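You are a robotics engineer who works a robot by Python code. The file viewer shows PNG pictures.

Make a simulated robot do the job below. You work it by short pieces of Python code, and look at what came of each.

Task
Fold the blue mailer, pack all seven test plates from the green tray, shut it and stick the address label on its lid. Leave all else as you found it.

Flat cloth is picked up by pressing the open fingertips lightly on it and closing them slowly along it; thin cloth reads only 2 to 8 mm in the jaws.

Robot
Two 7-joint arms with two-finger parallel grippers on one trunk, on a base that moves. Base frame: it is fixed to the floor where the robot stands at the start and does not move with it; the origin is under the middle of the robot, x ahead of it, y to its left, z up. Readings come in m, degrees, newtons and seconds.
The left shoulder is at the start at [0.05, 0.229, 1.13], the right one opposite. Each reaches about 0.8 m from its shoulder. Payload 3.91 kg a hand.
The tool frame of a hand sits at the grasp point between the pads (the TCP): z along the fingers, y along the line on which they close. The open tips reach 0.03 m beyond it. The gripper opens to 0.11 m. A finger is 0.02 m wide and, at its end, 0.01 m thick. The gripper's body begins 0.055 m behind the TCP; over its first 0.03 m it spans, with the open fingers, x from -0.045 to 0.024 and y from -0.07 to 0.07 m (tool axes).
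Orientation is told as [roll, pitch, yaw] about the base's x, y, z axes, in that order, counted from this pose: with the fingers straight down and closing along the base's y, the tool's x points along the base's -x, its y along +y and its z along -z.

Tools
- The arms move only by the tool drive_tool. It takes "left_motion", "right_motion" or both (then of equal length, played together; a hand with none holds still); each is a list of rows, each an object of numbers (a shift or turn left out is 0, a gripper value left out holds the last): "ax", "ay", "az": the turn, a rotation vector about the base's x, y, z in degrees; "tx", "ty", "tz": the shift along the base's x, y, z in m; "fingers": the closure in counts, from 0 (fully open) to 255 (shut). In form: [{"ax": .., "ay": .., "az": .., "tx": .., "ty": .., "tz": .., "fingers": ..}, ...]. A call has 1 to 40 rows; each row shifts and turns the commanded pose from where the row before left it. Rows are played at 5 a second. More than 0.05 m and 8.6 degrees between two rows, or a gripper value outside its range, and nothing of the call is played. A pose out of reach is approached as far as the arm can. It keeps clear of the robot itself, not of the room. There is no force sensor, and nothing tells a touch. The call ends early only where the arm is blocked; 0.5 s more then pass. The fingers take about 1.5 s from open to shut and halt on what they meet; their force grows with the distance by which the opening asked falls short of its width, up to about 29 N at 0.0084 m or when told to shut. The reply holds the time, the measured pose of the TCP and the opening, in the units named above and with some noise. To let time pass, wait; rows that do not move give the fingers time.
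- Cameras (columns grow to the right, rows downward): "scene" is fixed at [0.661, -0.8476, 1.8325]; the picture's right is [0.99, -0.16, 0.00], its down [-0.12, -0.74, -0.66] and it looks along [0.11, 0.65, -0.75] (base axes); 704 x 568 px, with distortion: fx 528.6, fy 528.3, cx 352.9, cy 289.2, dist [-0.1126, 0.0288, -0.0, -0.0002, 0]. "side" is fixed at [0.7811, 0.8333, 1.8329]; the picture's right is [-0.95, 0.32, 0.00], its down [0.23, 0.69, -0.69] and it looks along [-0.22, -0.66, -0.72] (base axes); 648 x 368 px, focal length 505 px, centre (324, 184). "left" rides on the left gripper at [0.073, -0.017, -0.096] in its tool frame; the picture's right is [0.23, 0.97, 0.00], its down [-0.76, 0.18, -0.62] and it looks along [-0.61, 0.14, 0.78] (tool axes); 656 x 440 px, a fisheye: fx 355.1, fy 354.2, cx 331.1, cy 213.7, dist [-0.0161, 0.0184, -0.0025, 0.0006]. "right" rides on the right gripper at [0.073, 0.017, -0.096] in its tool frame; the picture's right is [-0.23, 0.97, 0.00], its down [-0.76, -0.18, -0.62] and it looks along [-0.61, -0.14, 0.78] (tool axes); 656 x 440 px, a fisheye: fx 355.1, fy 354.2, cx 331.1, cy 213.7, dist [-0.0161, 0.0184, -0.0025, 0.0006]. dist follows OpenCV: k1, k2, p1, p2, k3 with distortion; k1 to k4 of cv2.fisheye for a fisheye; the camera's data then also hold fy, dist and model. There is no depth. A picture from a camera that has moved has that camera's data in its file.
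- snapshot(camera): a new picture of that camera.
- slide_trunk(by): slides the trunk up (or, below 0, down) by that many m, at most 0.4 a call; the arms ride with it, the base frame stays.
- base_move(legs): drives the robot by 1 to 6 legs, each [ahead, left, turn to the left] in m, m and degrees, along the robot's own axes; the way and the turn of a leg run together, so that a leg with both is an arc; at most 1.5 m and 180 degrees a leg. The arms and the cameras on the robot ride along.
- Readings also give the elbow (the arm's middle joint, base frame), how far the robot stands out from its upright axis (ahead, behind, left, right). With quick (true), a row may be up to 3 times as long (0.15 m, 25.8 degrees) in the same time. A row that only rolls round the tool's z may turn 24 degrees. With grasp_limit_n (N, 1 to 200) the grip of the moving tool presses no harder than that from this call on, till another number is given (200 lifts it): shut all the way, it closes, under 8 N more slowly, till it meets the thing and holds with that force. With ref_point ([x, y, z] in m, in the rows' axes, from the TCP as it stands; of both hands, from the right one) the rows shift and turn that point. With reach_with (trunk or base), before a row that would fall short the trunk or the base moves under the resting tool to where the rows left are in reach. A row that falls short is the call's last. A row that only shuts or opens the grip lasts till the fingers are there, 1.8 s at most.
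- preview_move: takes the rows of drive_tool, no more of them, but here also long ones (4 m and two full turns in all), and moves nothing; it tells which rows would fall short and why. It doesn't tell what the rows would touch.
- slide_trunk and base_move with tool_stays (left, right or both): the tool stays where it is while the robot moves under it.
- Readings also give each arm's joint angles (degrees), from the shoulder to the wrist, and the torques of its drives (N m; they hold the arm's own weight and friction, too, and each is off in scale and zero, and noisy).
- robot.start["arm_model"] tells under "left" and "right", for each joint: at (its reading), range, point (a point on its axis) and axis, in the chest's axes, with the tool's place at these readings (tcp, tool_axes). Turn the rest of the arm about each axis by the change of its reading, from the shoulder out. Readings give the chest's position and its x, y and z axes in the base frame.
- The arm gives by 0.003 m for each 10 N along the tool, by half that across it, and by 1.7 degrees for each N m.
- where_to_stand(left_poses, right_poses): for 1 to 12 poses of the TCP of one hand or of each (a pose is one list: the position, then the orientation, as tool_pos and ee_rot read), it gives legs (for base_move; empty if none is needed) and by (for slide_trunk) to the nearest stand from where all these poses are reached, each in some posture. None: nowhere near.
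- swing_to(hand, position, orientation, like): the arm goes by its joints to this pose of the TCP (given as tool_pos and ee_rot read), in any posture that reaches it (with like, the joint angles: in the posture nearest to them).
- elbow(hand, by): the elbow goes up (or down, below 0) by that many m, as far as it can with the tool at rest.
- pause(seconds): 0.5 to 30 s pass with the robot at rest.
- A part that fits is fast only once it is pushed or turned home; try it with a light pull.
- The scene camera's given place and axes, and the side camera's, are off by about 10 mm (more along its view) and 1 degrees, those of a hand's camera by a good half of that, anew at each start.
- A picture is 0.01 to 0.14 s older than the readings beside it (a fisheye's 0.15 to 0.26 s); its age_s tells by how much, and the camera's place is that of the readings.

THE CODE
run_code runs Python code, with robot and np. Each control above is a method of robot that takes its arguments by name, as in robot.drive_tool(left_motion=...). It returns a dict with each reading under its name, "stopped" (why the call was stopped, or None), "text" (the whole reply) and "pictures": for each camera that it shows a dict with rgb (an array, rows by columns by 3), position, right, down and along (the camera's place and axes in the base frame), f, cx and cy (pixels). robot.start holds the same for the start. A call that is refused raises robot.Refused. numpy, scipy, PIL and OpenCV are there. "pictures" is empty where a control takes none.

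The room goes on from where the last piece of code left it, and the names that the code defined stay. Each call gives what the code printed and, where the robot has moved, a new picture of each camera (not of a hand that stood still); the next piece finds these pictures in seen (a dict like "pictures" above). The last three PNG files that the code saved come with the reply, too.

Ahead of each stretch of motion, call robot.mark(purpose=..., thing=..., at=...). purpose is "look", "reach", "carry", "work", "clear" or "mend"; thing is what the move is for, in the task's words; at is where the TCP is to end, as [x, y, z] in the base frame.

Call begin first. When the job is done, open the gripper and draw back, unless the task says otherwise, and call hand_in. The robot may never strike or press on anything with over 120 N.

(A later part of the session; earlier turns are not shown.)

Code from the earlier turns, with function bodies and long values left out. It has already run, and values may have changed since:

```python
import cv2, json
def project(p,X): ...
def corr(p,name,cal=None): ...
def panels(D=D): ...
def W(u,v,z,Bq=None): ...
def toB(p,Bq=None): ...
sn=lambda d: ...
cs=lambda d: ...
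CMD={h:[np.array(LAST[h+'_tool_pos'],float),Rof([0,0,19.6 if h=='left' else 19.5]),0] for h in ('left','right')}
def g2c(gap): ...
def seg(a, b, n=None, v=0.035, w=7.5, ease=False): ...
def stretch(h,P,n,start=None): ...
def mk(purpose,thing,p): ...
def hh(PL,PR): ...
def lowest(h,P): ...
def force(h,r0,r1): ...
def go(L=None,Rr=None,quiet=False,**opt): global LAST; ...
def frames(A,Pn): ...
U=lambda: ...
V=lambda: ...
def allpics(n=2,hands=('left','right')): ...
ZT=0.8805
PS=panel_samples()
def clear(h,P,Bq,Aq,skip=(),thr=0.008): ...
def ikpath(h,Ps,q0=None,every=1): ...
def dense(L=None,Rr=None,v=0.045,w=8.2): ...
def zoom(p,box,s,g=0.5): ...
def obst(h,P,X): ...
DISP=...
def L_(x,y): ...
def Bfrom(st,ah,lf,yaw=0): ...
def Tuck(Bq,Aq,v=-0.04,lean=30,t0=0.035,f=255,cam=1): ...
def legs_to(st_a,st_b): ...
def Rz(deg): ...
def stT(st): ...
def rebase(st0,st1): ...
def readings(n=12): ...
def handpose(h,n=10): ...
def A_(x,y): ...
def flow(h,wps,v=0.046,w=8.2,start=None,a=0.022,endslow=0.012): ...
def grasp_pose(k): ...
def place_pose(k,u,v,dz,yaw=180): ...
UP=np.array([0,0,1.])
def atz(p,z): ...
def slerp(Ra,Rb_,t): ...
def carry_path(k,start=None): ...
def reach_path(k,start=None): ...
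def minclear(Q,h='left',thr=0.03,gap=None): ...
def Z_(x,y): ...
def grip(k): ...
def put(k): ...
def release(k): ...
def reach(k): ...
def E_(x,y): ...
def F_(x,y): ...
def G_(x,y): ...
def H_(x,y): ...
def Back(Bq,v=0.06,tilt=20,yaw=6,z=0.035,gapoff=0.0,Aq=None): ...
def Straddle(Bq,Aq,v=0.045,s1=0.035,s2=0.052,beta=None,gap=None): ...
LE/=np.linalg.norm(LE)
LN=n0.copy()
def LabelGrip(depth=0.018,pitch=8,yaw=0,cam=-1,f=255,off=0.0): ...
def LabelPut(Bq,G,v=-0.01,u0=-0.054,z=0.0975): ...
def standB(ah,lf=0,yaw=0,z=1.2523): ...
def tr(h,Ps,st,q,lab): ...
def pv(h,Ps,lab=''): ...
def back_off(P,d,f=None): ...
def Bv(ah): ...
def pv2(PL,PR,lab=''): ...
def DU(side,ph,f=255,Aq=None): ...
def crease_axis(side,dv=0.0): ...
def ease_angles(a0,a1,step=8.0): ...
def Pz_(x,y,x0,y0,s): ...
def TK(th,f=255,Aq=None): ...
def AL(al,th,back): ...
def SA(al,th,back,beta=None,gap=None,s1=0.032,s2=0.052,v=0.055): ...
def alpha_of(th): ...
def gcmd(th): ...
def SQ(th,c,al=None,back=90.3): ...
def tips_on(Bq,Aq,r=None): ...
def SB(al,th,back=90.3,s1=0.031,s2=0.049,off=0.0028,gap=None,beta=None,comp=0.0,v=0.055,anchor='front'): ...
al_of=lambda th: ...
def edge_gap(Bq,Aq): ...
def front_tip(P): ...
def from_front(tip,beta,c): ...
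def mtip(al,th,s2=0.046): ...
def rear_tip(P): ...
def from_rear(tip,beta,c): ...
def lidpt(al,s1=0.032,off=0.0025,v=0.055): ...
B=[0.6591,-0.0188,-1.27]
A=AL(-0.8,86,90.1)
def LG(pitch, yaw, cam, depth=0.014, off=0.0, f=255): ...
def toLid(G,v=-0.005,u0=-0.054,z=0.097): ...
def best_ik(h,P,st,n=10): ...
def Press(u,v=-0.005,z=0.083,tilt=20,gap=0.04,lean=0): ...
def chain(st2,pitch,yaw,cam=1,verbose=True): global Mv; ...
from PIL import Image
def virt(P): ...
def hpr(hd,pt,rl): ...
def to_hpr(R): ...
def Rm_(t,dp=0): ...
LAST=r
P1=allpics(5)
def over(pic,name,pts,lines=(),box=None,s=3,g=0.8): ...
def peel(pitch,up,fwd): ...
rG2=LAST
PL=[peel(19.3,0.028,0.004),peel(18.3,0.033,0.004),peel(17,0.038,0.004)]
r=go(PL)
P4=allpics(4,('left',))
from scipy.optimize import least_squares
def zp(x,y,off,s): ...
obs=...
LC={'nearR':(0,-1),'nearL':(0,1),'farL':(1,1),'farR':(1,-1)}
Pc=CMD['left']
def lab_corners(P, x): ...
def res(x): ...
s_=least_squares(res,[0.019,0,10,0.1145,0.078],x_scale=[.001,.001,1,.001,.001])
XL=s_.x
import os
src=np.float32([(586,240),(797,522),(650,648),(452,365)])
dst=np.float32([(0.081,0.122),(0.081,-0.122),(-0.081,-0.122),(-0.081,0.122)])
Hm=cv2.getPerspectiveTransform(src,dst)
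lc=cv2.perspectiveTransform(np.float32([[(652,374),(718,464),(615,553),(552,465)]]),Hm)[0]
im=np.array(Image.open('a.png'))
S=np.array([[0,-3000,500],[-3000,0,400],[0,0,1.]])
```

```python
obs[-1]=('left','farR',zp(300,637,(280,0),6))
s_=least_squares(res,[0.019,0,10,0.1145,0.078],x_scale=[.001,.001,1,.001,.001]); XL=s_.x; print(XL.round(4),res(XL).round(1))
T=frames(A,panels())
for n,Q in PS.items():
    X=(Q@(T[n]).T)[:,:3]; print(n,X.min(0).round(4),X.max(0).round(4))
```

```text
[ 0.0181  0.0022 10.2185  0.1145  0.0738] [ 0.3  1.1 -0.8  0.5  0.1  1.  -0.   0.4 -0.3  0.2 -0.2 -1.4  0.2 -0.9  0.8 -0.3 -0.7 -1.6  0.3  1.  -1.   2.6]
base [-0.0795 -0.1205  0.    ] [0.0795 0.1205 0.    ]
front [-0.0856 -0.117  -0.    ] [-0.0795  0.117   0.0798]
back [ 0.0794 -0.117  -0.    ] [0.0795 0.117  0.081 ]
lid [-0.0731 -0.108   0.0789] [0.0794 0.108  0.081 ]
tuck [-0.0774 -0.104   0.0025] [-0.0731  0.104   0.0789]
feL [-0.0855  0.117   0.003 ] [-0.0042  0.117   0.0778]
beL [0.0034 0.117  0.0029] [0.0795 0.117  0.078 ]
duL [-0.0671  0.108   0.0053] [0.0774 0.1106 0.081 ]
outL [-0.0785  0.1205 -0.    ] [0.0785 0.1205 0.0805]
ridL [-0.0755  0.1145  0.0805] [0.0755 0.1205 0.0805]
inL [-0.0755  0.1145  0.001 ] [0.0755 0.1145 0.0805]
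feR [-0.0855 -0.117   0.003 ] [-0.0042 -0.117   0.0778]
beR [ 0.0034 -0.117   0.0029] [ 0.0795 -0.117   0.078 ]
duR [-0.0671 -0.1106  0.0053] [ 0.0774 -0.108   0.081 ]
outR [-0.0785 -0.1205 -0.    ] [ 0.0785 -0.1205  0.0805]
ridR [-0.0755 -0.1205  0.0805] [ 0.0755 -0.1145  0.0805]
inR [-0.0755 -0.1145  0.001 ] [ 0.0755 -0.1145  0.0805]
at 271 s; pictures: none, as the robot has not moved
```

```python
XL=np.array([0.0185,0.001,10.0,0.1145,0.076])
def LabPose(pitch,zfar,ufar=0.058,v=-0.020,f=255,yaw=0):
    Ud=U()*cs(yaw)+V()*sn(yaw); Vd=np.cross(UP,Ud)
    e=Ud*cs(pitch)-UP*sn(pitch); t=Vd; n=np.cross(e,t)
    z=e*cs(XL[2])-t*sn(XL[2]); x=e*sn(XL[2])+t*cs(XL[2]); R=np.stack([x,np.cross(z,x),z],1)
    o=W(ufar,v,zfar)-e*XL[3]; tip=o+e*XL[0]-t*XL[1]
    return [tip-z*0.03,R,f]
Lh=LabPose(9,0.098); print({k:toB(x).round(4) for k,x in lab_corners(Lh,XL).items()})
c=CMD['left']; mid=LabPose(11,0.115,v=0.09,ufar=0.045)
u1=[c[0]+UP*0.018-V()*0.05+U()*0.012,slerp(c[1],Lh[1],0.25),255]
PL=flow('left',[(u1[0],u1[1],255,0.04),(mid[0],slerp(c[1],Lh[1],0.85),255,0.06),(Lh[0],Lh[1],255,0)],v=0.042)
def labcloud(P):
    C=lab_corners(P,XL); return np.array([C['nearR']+(C['farR']-C['nearR'])*a+(C['nearL']-C['nearR'])*b for a in np.linspace(0,1,20) for b in np.linspace(0,1,14)])
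Rh=Press(0.046,-0.020,0.083+0.055,30,0.045)
cr=CMD['right']
PR=flow('right',[(Rh[0]+UP*0.025-V()*0.06-U()*0.03,Rh[1],Rh[2],0.06),(Rh[0],Rh[1],Rh[2],0)],v=0.042)
print(len(PL),len(PR)); n=max(len(PL),len(PR)); PL=stretch('left',PL,n); PR=stretch('right',PR,n)
D_=DISP[(DISP-LN)@LE>0.022]
for p,q in zip(PL,PR):
    X=labcloud(p); print(toB(p[0]).round(3),'label low',round(X[:,2].min()-ZT,3),clear('left',p,B,A,thr=0.02),obst('left',p,D_),hh(p,q),obst('right',q,X))
Ld=LabPose(9,0.084); Rd=Press(0.046,-0.020,0.0865,30,0.045); print('down',hh(Ld,Rd),clear('left',Ld,B,A,thr=0.03),lowest('left',Ld))
pv2(PL+seg(Lh,Ld,3),PR+seg(Rh,Rd,3),'carry')
print(ikpath('left',PL,every=3)); print(ikpath('right',PR+[Rd],every=3))
```

```text
{'nearR': array([-0.0551, -0.058 ,  0.1159]), 'nearL': array([-0.0551,  0.018 ,  0.1159]), 'farL': array([0.058, 0.018, 0.098]), 'farR': array([ 0.058, -0.058,  0.098])}
13 9
[-0.207  0.361  0.128] label low 0.093 [] ('f-', 0.036) ('body', 0.37) ('body', 0.386)
[-0.196  0.327  0.136] label low 0.104 [] ('f-', 0.046) ('body', 0.333) ('body', 0.345)
[-0.18   0.291  0.139] label low 0.108 [] ('f-', 0.056) ('body', 0.296) ('body', 0.305)
[-0.162  0.256  0.139] label low 0.11 [] ('w-', 0.078) ('body', 0.26) ('body', 0.266)
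[-0.144  0.222  0.139] label low 0.111 [] ('cam', 0.082) ('body', 0.225) ('body', 0.228)
[-0.126  0.187  0.139] label low 0.113 [] ('cam', 0.078) ('body', 0.192) ('body', 0.192)
[-0.108  0.152  0.139] label low 0.114 [] ('cam', 0.086) ('body', 0.16) ('body', 0.155)
[-0.092  0.117  0.138] label low 0.115 [] ('cam', 0.109) ('body', 0.121) ('body', 0.118)
[-0.08   0.08   0.135] label low 0.113 [] ('cam', 0.14) ('body', 0.088) ('f-', 0.075)
[-0.073  0.043  0.129] label low 0.108 [] ('cam', 0.171) ('wrist', 0.072) ('f-', 0.038)
[-0.069  0.014  0.123] label low 0.103 [] ('cam', 0.196) ('motor', 0.063) ('f-', 0.036)
[-0.067 -0.006  0.12 ] label low 0.1 [] ('cam', 0.214) ('motor', 0.062) ('f+', 0.037)
[-0.066 -0.016  0.118] label low 0.098 [] ('cam', 0.223) ('motor', 0.061) ('f+', 0.036)
down ('motor', 0.033) ['front/f+:24', 'front/f-:14', 'front/w+:25', 'front/w-:16', 'front/c-:21', 'lid/f+:16', 'lid/f-:7', 'lid/w+:21', 'lid/w-:11', 'tuck/f+:23', 'tuck/f-:13', 'tuck/w+:23', 'tuck/w-:13'] ('body', np.float64(0.0423))
carry 16 every row is in reach
[([39, 68, -70, 119, -23, -44, 9], np.float64(0.0)), ([42, 49, -69, 115, -20, -51, -4], np.float64(0.0)), ([45, 28, -69, 101, -22, -51, -10], np.float64(0.0)), ([47, 9, -71, 82, -29, -49, -10], np.float64(0.0)), ([48, -1, -73, 71, -34, -48, -5], np.float64(0.0))]
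[([89, 53, -90, 122, -120, 83, 78], np.float64(0.0)), ([92, 45, -94, 105, -118, 77, 71], np.float64(0.0)), ([92, 35, -95, 84, -114, 71, 62], np.float64(0.0)), ([91, 22, -96, 63, -111, 66, 55], np.float64(0.0)), ([89, 16, -97, 54, -110, 64, 53], np.float64(0.0))]
at 271 s; pictures: scene, side
```

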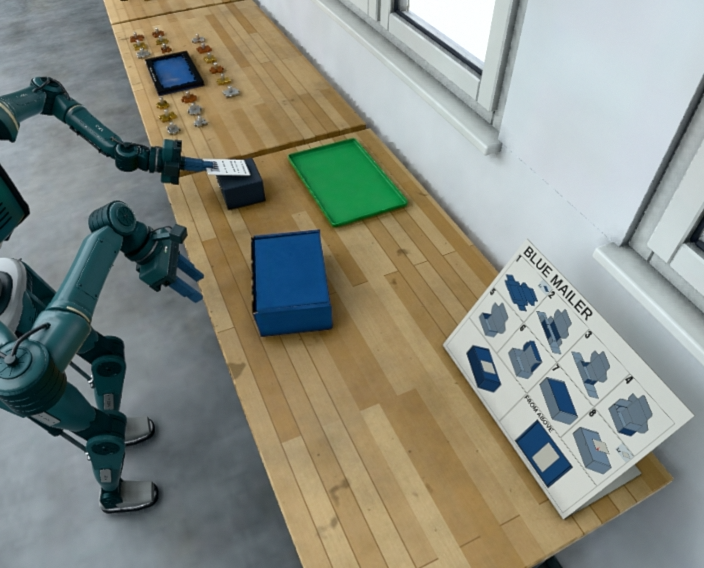

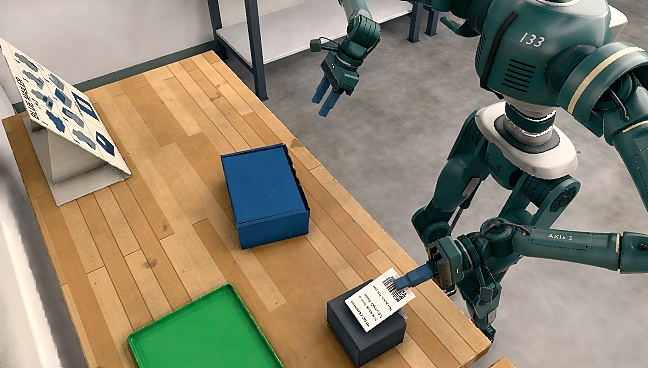

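```python
mk('carry','address label',Lh[0])
r=go(*dense(PL,PR)); rH=r
P5=allpics(4)
def labover(pic,cam,P,box,s,g=0.8,lid=True):
    C=lab_corners(P,XL); ln_=[(C['nearR'],C['nearL']),(C['nearL'],C['farL']),(C['farL'],C['farR']),(C['farR'],C['nearR'])] if P is not None else []
    if lid:
        Lc=[W(-0.0731,-.108,.080),W(-0.0731,.108,.080),W(.0795,.108,.083),W(.0795,-.108,.083)]
        ln_+=[(Lc[i],Lc[(i+1)%4]) for i in range(4)]
    return over(pic,cam,{},ln_,box,s,g)
labover(P5['right'],'right',CMD['left'],(0,0,656,440),2).save('a.png')
labover(P5['side'],'side',CMD['left'],(200,110,380,260),6).save('b.png')
labover(P5['left'],'left',CMD['left'],(130,0,530,300),3,0.6).save('c.png')
```

```text
t 273.8
 left  tcpB [-0.0653 -0.0146  0.1184] err(mm) [0.7 1.2 0.8] rot [-0.  -0.5  0.1] gap 0.0 q [53, 0, -81, 70, -31, -51, 2] tq [13.09, -1.74, 5.84, 4.54, -0.65, 0.18, -0.02]
 right tcpB [ 0.0317 -0.0202  0.1677] err(mm) [ 0.7 -0.2 -1.3] rot [ 0.2 -0.2 -0. ] gap 0.0455 q [82, 16, -82, 54, -122, 70, 50] tq [18.38, 0.07, 4.83, 0.87, -0.42, -0.27, 0.02]
at 274 s; pictures: scene, right, left, side, a.png, b.png, c.png
```

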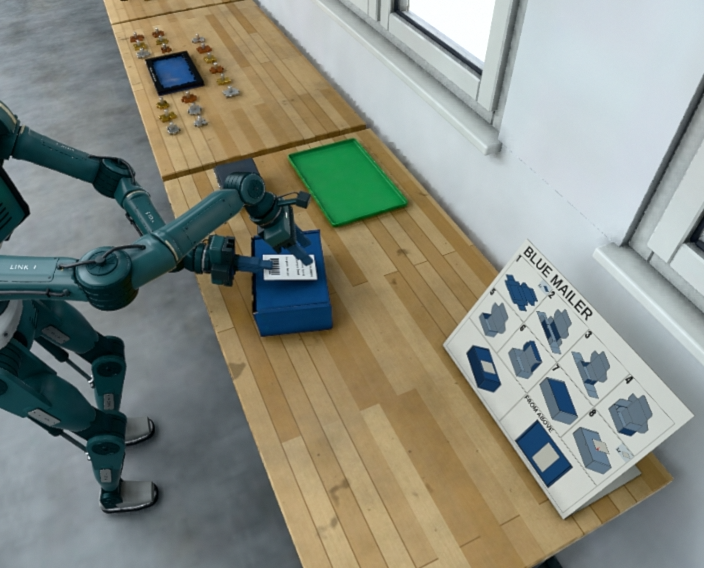

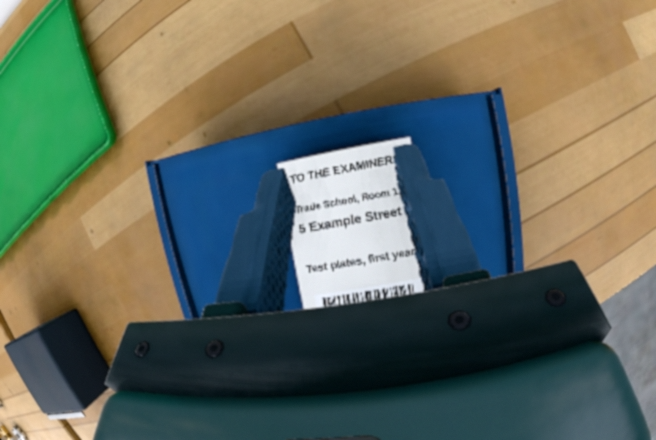

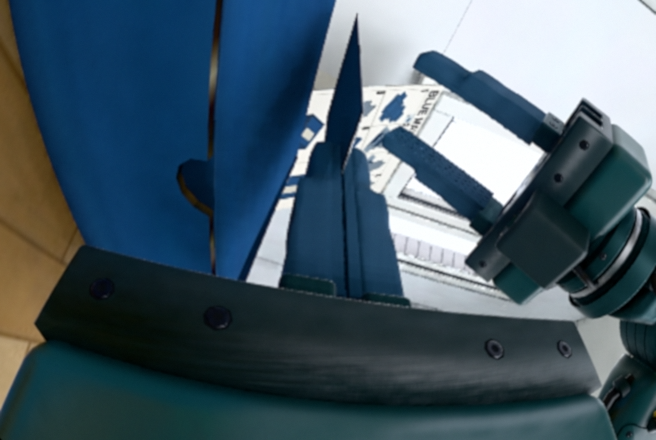

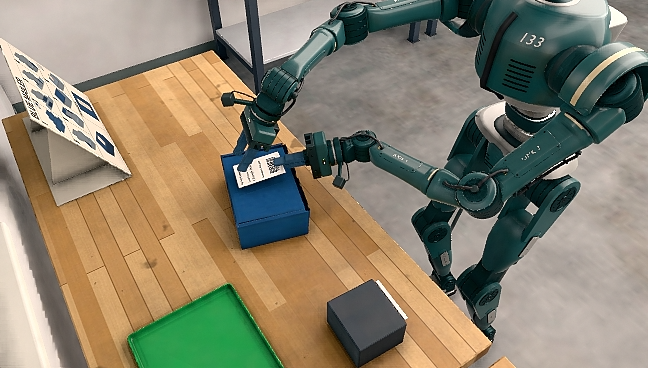

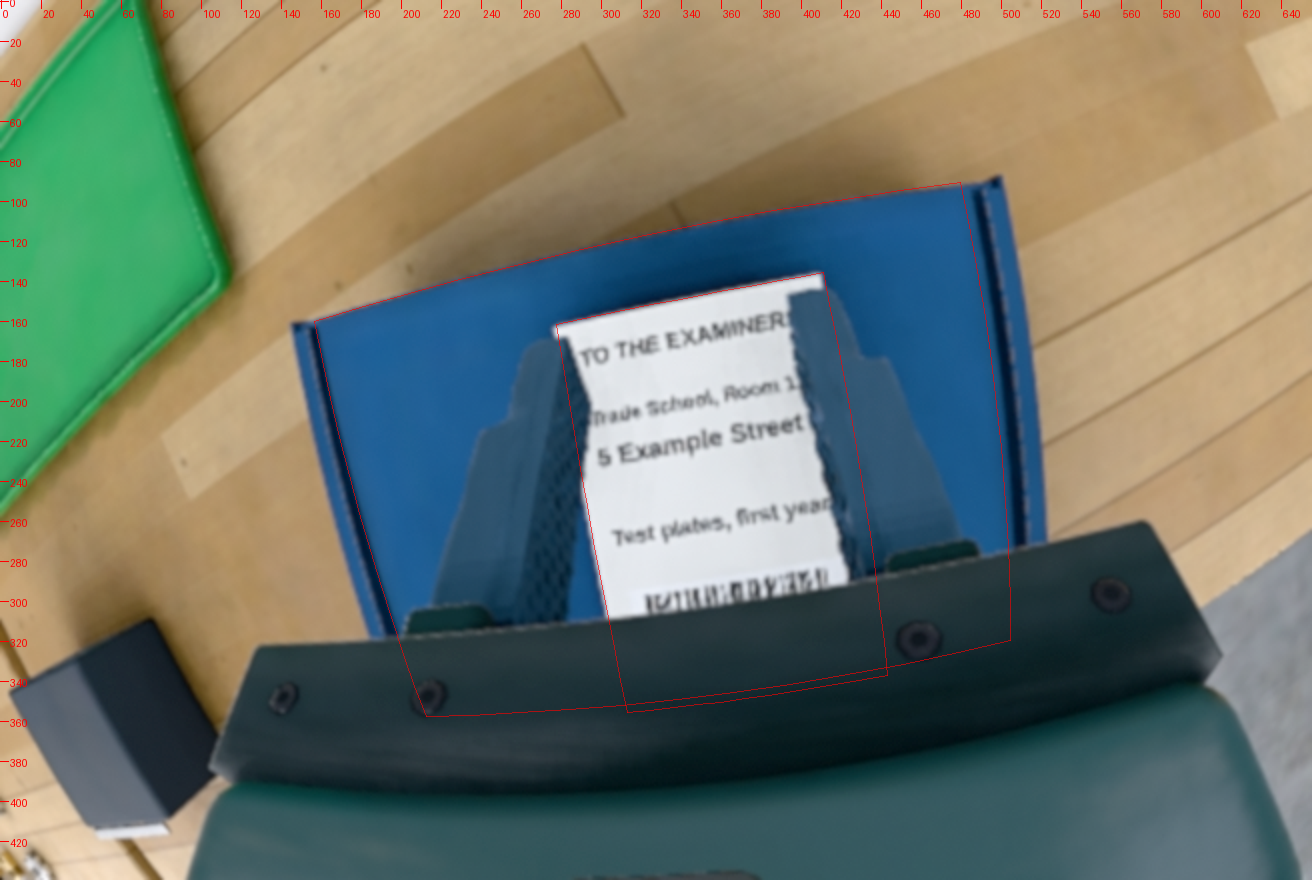

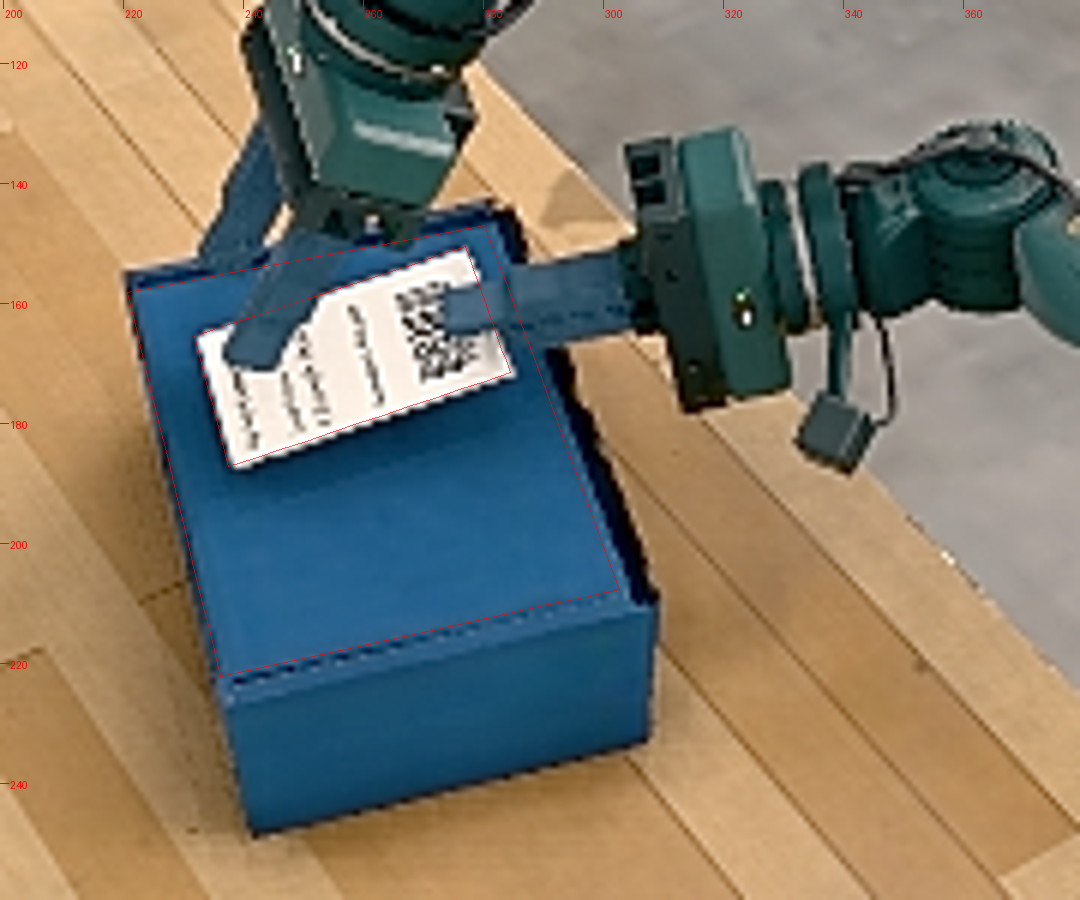

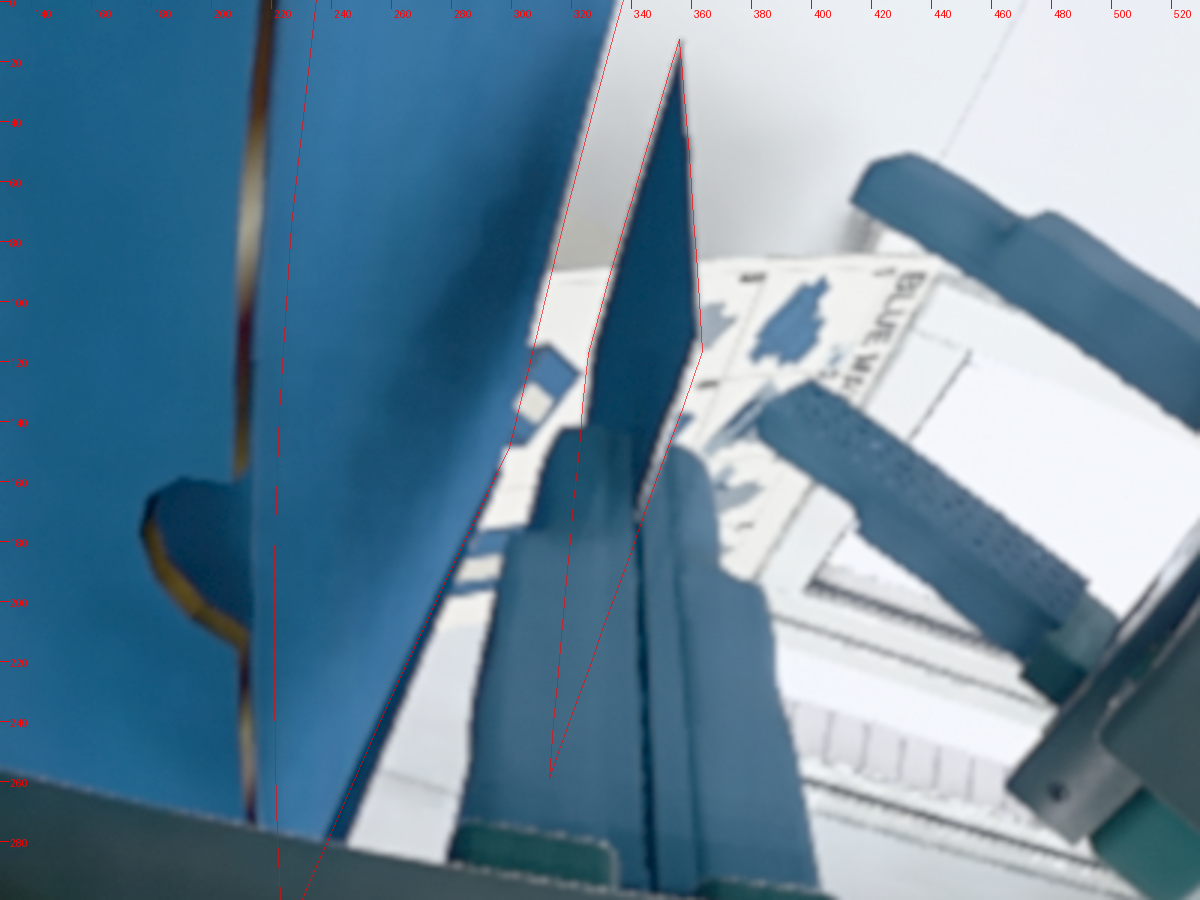

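```python
Ld=LabPose(9,0.0828,ufar=0.057,v=-0.0205)
Rd=Press(0.055,-0.020,0.0890,30,0.04)
PL=flow('left',[(Ld[0],Ld[1],255,0)],v=0.006,endslow=0.004); PR=flow('right',[(Rd[0],Rd[1],Rd[2],0)],v=0.02,endslow=0.005)
n=max(len(PL),len(PR)); print(len(PL),len(PR)); PL=stretch('left',PL,n); PR=stretch('right',PR,n)
print(min(hh(a,b)[1] for a,b in zip(PL,PR)))
mk('carry','address label',Ld[0])
r=go(PL,PR); rD=r; print(force('left',rH,r),force('right',rH,r))
P6=allpics(4)
labover(P6['right'],'right',CMD['left'],(130,0,560,320),3).save('a.png')
zoom(P6['left'],(230,0,450,220),5,0.5).save('c.png')
```

```text
3 4
0.039
t 275.6
 left  tcpB [-0.0652 -0.0153  0.1033] err(mm) [1.8 0.9 0.9] rot [-0.  -0.4  0.1] gap 0.0 q [52, 0, -82, 68, -33, -50, 4] tq [13.65, -1.96, 5.75, 4.13, -0.75, 0.18, 0.02]
 right tcpB [ 0.0383 -0.0195  0.1183] err(mm) [-1.7  0.5 -1.7] rot [0.1 0.  0.1] gap 0.0408 q [78, 13, -83, 47, -123, 64, 48] tq [19.25, 0.31, 4.1, 0.84, -0.37, -0.28, 0.01]
[-1.3  0.3 -0.1] [ 0.1  0.1 -0.2]
at 276 s; pictures: scene, right, left, side, a.png, c.png
```

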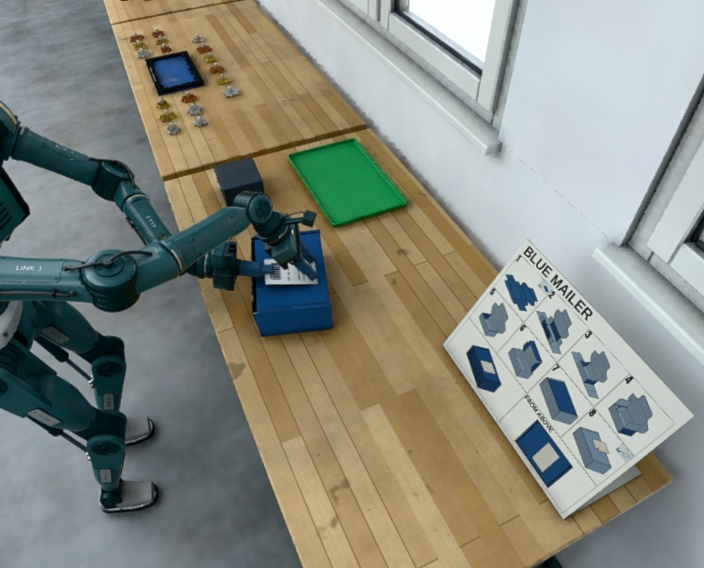

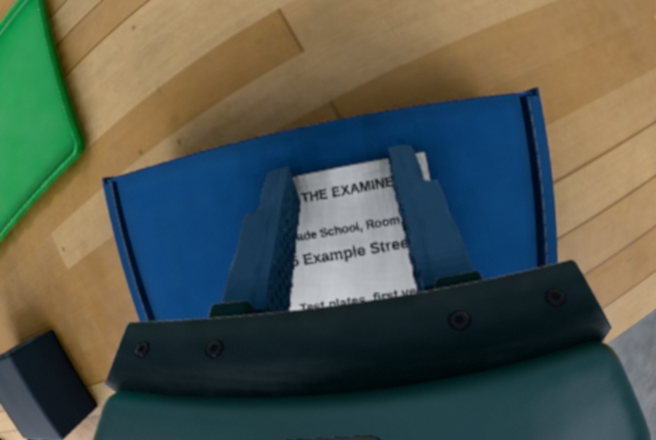

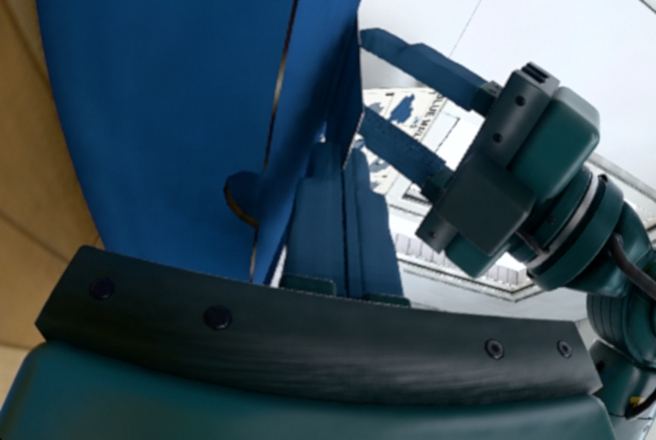

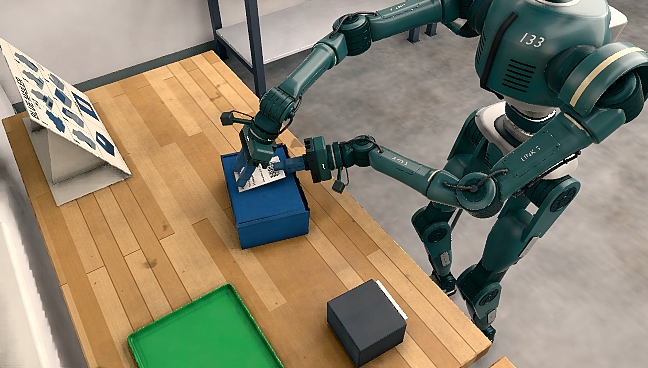

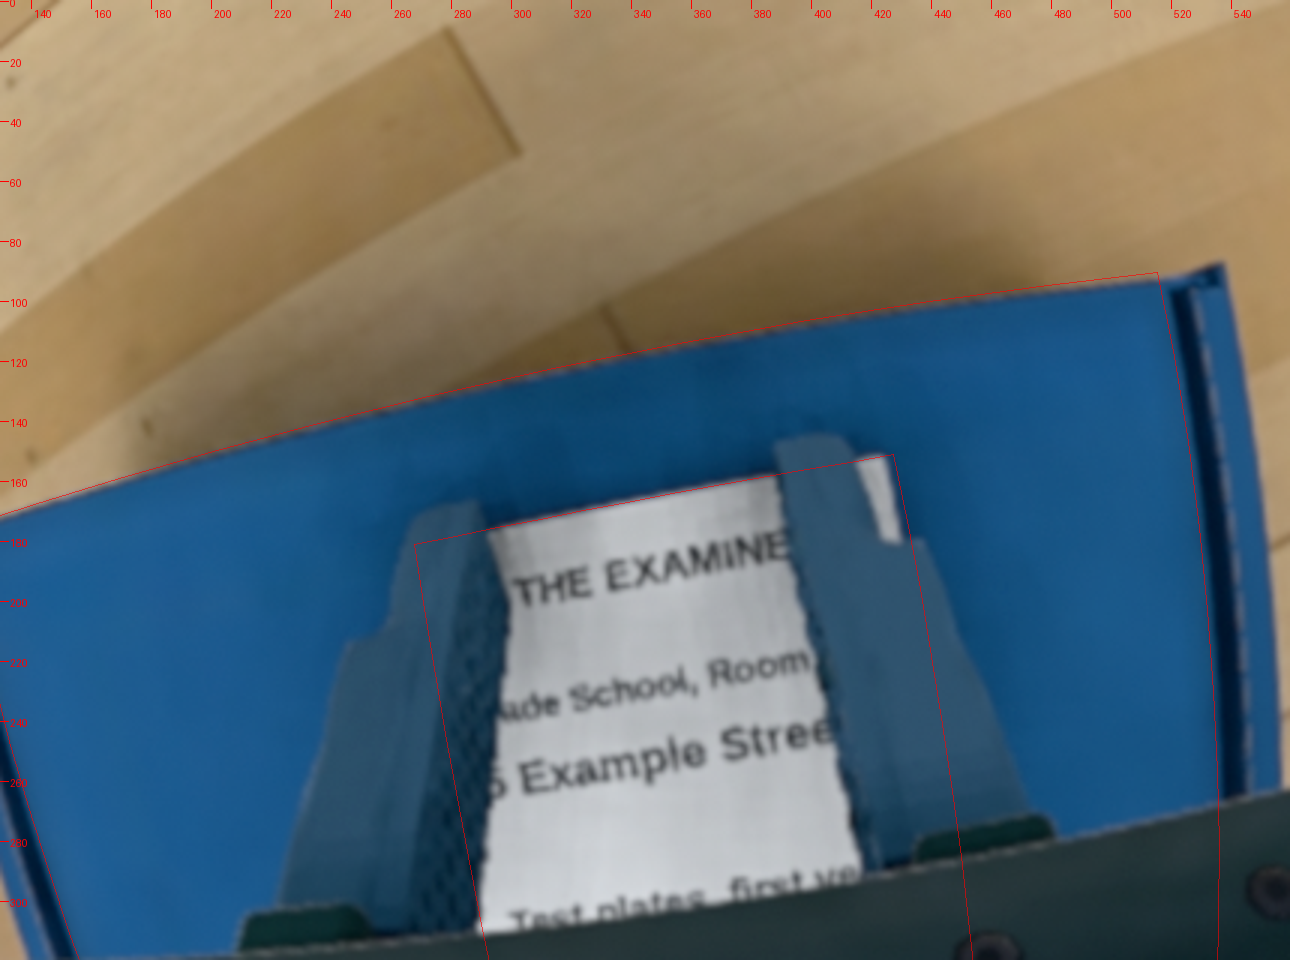

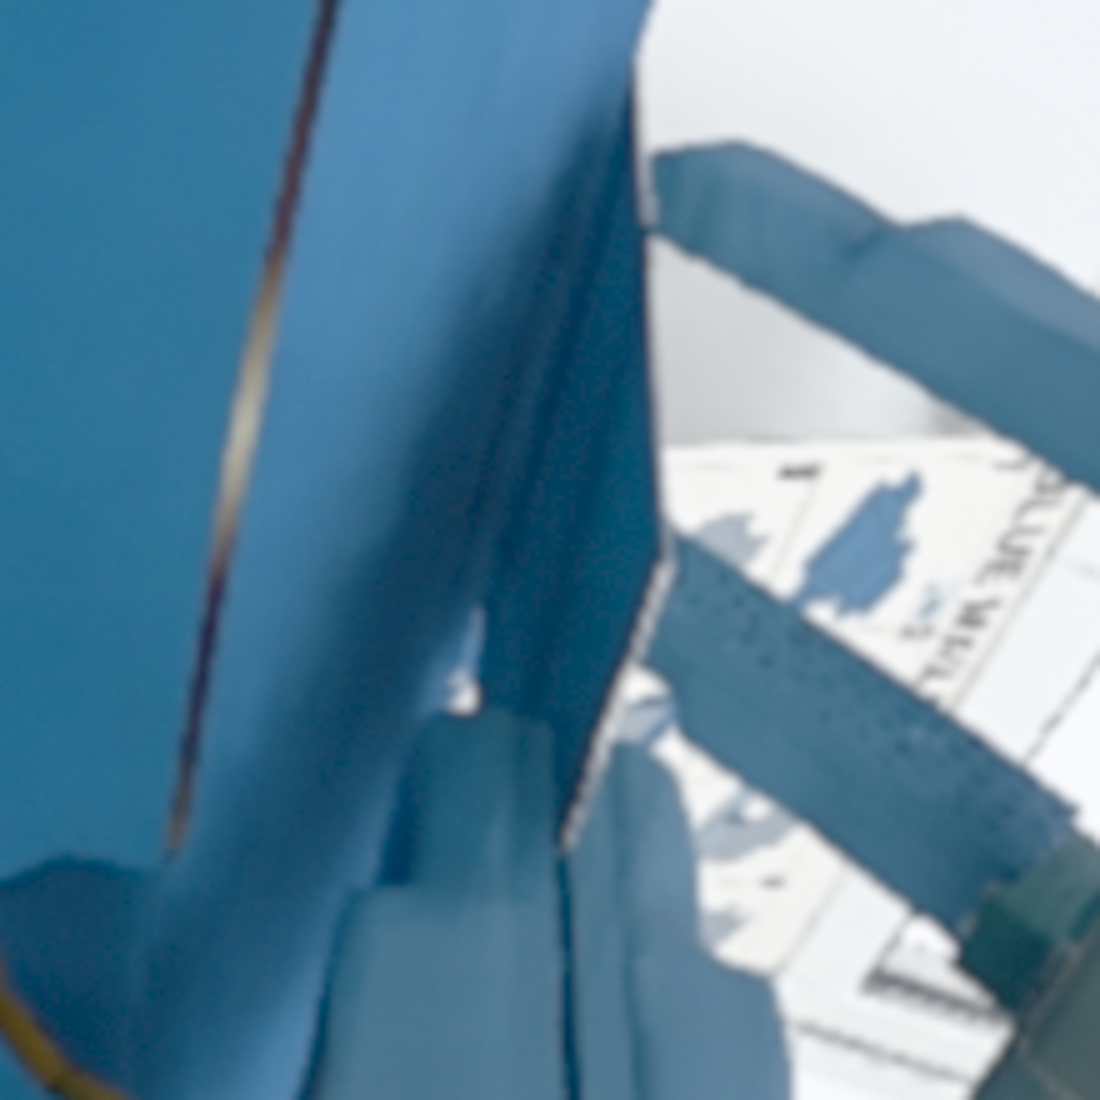

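```python
mk('work','address label',CMD['right'][0]-UP*0.005)
def dz(P,z,du=0,f=None): return [P[0]+UP*z+U()*du,P[1],P[2] if f is None else f]
L0=list(CMD['left']); R0=list(CMD['right'])
r=go([dz(L0,-0.0006),dz(L0,-0.0012)],[dz(R0,-0.0025),dz(R0,-0.0045)]); print(force('left',rD,r),force('right',rD,r))
P7=allpics(4)
zoom(P7['left'],(300,0,420,180),6,0.45).save('c.png')
```

```text
t 276.2
 left  tcpB [-0.0641 -0.0135  0.1023] err(mm) [2.9 2.8 1.1] rot [-0.  -0.4  0.1] gap 0.0 q [52, 0, -82, 68, -33, -50, 4] tq [13.25, -2.74, 5.71, 4.17, -0.87, 0.14, 0.05]
 right tcpB [ 0.0396 -0.0197  0.1166] err(mm) [-0.4  0.3  1.1] rot [ 0.1 -0.1  0. ] gap 0.0412 q [78, 12, -83, 47, -124, 64, 48] tq [16.74, -0.4, 3.39, 0.34, -0.28, -0.24, 0.05]
[ 1.6 -0.3 -0.7] [-1.7 -0.6  4.2]
at 276 s; pictures: scene, side, c.png
```

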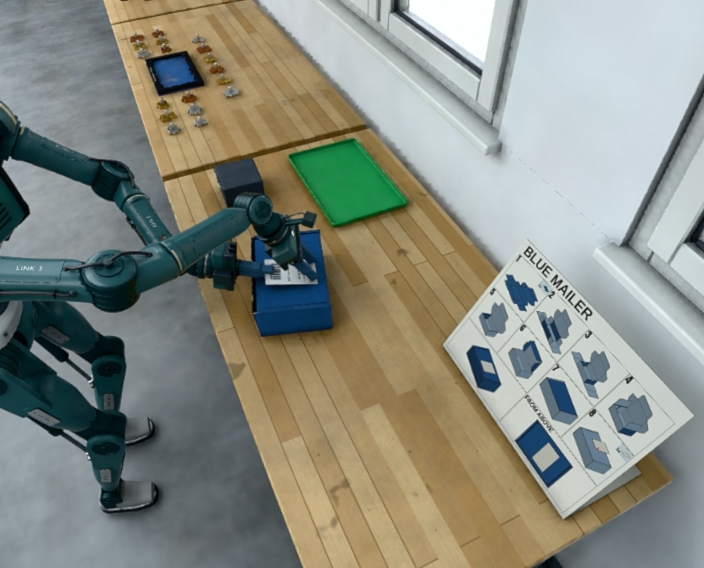

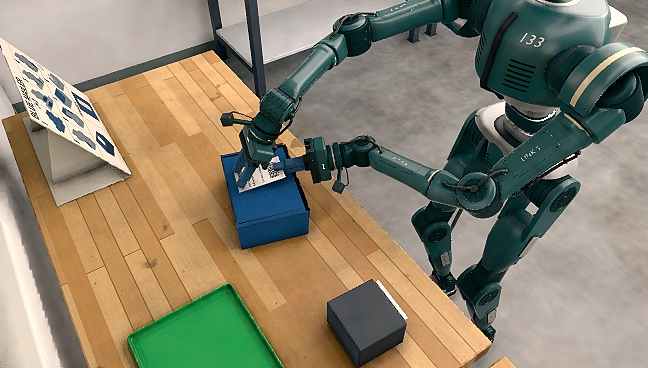

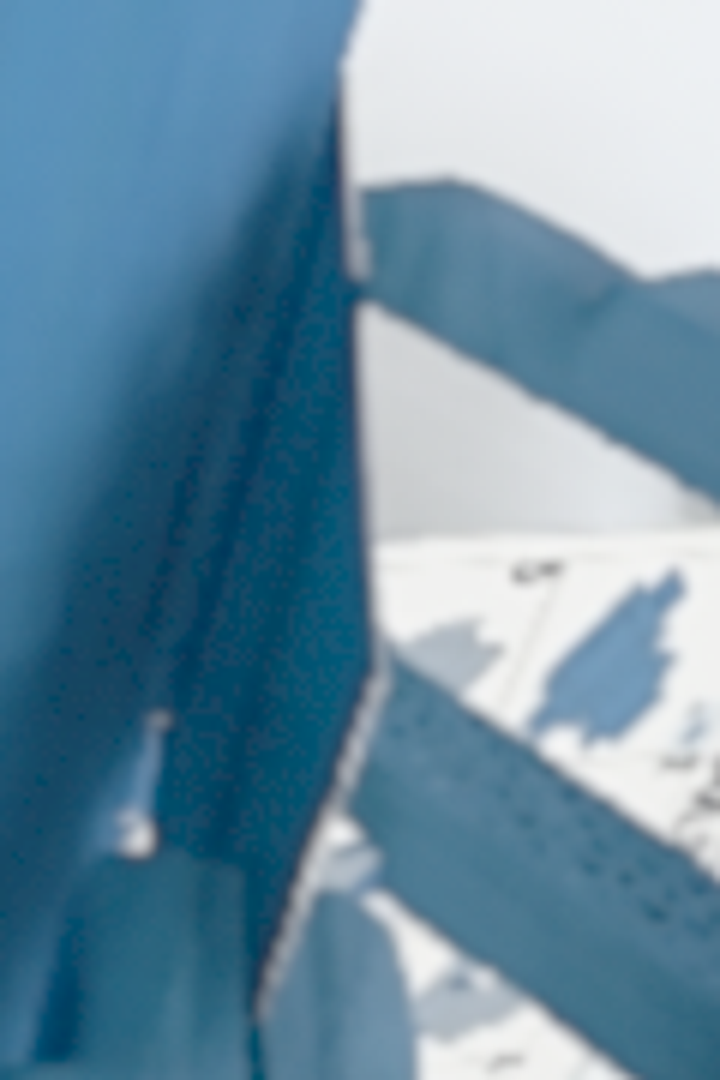

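```python
rP=LAST
L0=list(CMD['left']); R0=list(CMD['right']); fo=g2c(0.009); print(fo)
mk('clear','address label',L0[0]-U()*0.04)
r=go([dz(L0,0,0,fo)]); print(force('left',rD,r),force('right',rD,r))
L0=list(CMD['left'])
PL=[dz(L0,0,-d) for d in (0.004,0.011,0.019,0.028,0.036,0.04)]
PR=[dz(R0,-d) for d in (0.0001,0.0003,0.0006,0.001,0.0012,0.0012)]
r=go(PL,PR); print(force('left',rD,r),force('right',rD,r))
P8=allpics(4)
zoom(P8['left'],(200,0,480,260),4,0.6).save('c.png')
labover(P8['side'],'side',LabPose(-1,0.083,ufar=0.058),(200,110,380,260),6).save('b.png')
```

```text
234
t 276.8
 left  tcpB [-0.0644 -0.0137  0.1024] err(mm) [2.6 2.6 1.2] rot [-0.  -0.4  0.1] gap 0.0101 q [52, 0, -82, 68, -33, -50, 4] tq [13.25, -1.74, 5.74, 4.35, -0.78, 0.07, 0.02]
 right tcpB [ 0.0389 -0.0198  0.1153] err(mm) [-1.1  0.2 -0.2] rot [ 0.1 -0.1  0. ] gap 0.0412 q [78, 12, -83, 47, -124, 64, 48] tq [16.82, -0.36, 3.55, 0.47, -0.15, -0.12, 0.01]
[ 1.9 -0.9 -0.4] [-0.5 -0.5  3.6]
t 278.3
 left  tcpB [-0.1064 -0.0148  0.1025] err(mm) [0.6 1.5 1.3] rot [-0.  -0.4  0.1] gap 0.0101 q [48, 3, -82, 78, -34, -56, 1] tq [11.99, -1.92, 5.69, 4.44, -0.85, 0.14, -0.01]
 right tcpB [ 0.04   -0.0193  0.114 ] err(mm) [ 0.   0.7 -0.3] rot [ 0.1 -0.   0. ] gap 0.0412 q [78, 12, -83, 47, -124, 64, 48] tq [18.58, 0.07, 4.04, 1.09, -0.4, -0.32, 0.0]
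[ 3.1 -1.  -0.5] [-0.5 -0.3  0.9]
at 278 s; pictures: scene, left, side, c.png, b.png
```

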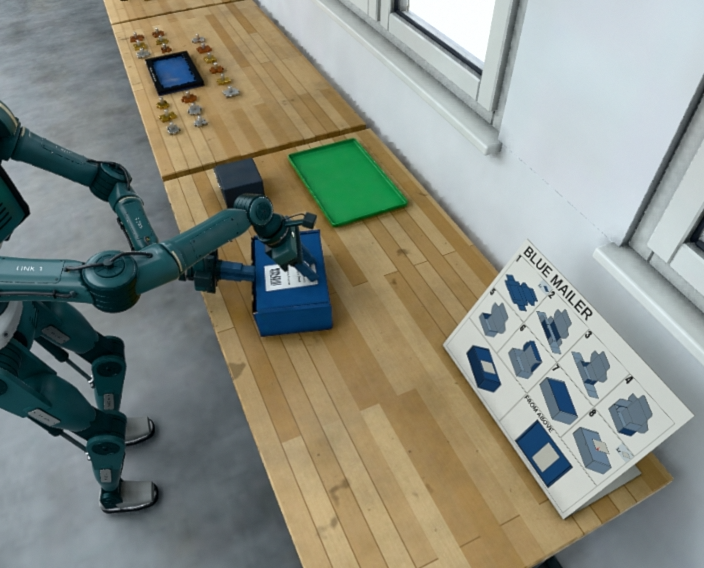

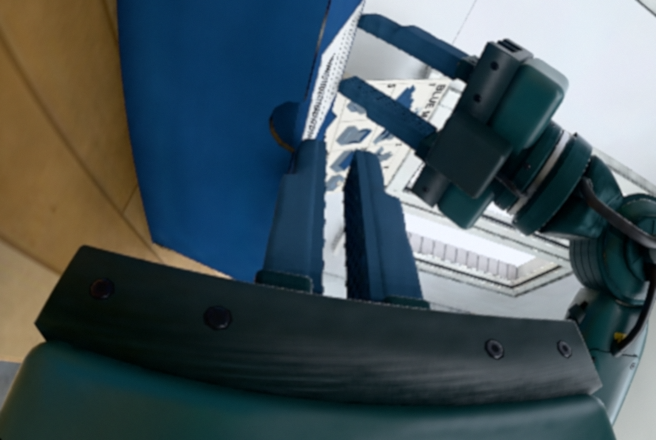

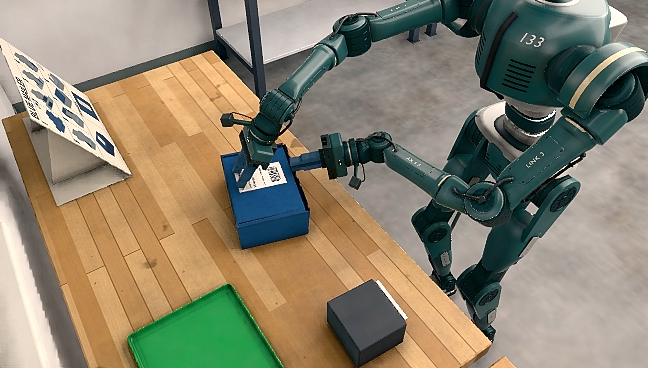

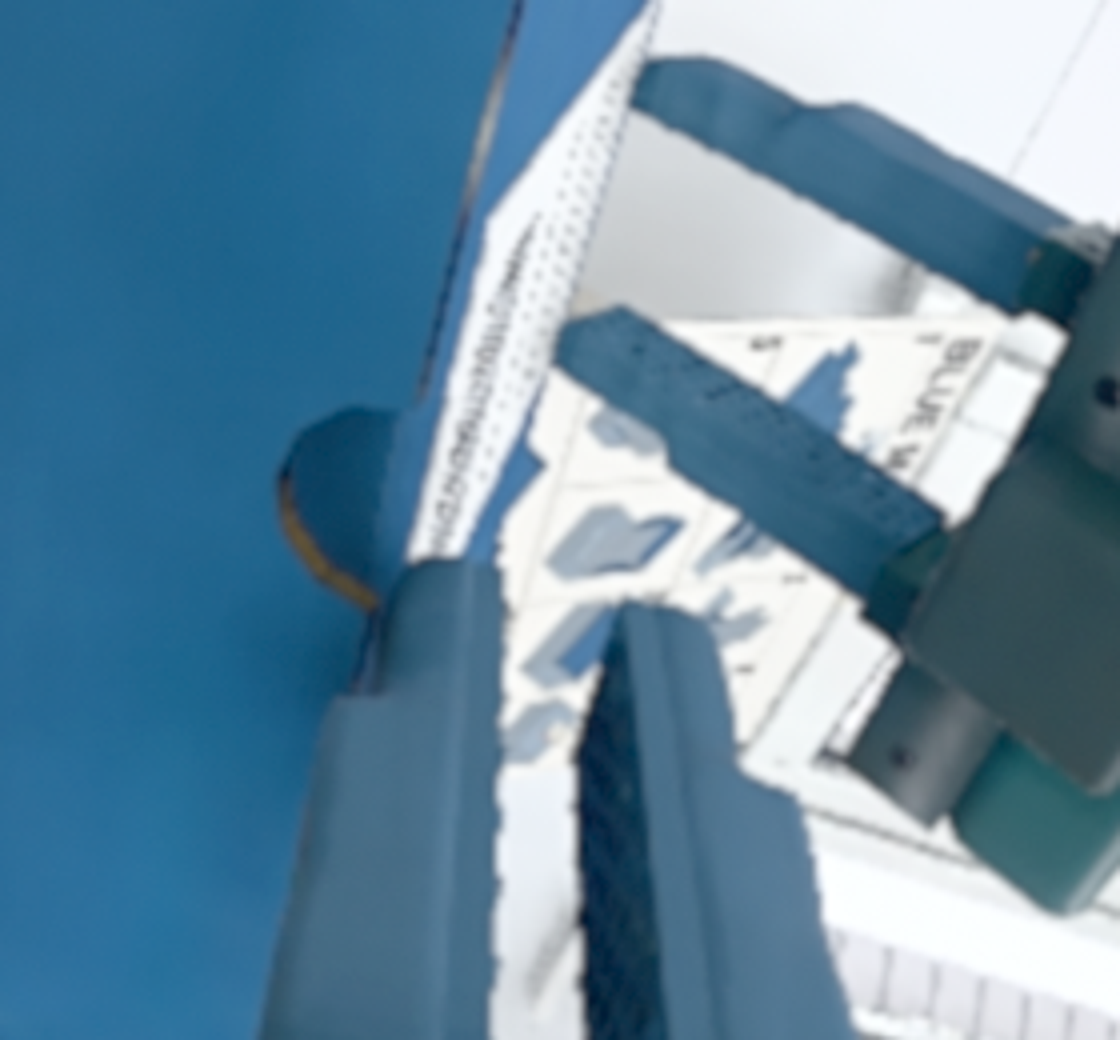

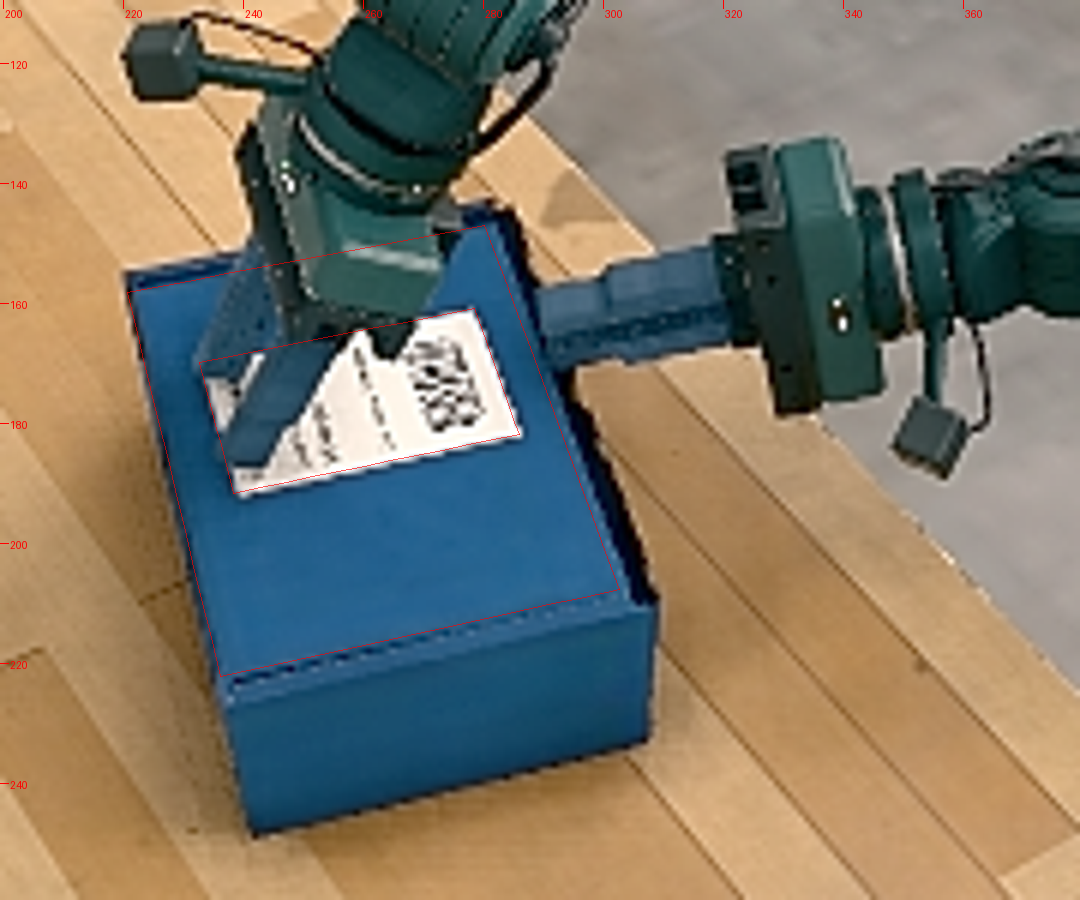

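```python
L0=list(CMD['left']); R0=list(CMD['right'])
Lend=[L0[0]-U()*0.075+V()*0.09+UP*0.045,L0[1],0]
PL=flow('left',[(L0[0]-U()*0.03+UP*0.012+V()*0.005,L0[1],215,0.02),(Lend[0],Lend[1],Lend[2],0)],v=0.028)
print(len(PL),minclear(PL,'left',0.02),[obst('left',p,D_) for p in PL[-1:]])
n=len(PL); zs=[0.001,0.0022,0.0034,0.004]+[0.004]*(n-4); PR=[dz(R0,-z) for z in zs]
print(min(hh(a,b)[1] for a,b in zip(PL,PR)), hh(Lend,Press(-0.036,-0.02,0.076,30,0.04)))
t=pv2(PL,PR,'press'); assert t.startswith('every')
mk('work','address label',PR[-1][0])
r=go(PL,PR); print(force('right',rD,r))
```

```text
6 {'front': (12, 'f-')} [('cam', 0.177)]
0.065 ('body', 0.021)
press 6 every row is in reach
t 280.4
 left  tcpB [-0.1797  0.0744  0.1464] err(mm) [2.3 0.7 0.2] rot [ 0.  -0.3 -0. ] gap 0.1102 q [47, 24, -82, 110, -29, -65, -5] tq [10.13, 0.12, 6.15, 4.3, -0.9, 0.33, 0.02]
 right tcpB [ 0.0384 -0.0207  0.1139] err(mm) [-1.6 -0.7  3.6] rot [ 0.1 -0.3  0. ] gap 0.0412 q [78, 12, -83, 47, -124, 63, 48] tq [15.21, -0.36, 2.96, 0.59, 0.1, -0.1, 0.0]
[-1.  -1.1  6.4]
at 280 s; pictures: scene, left, side
```

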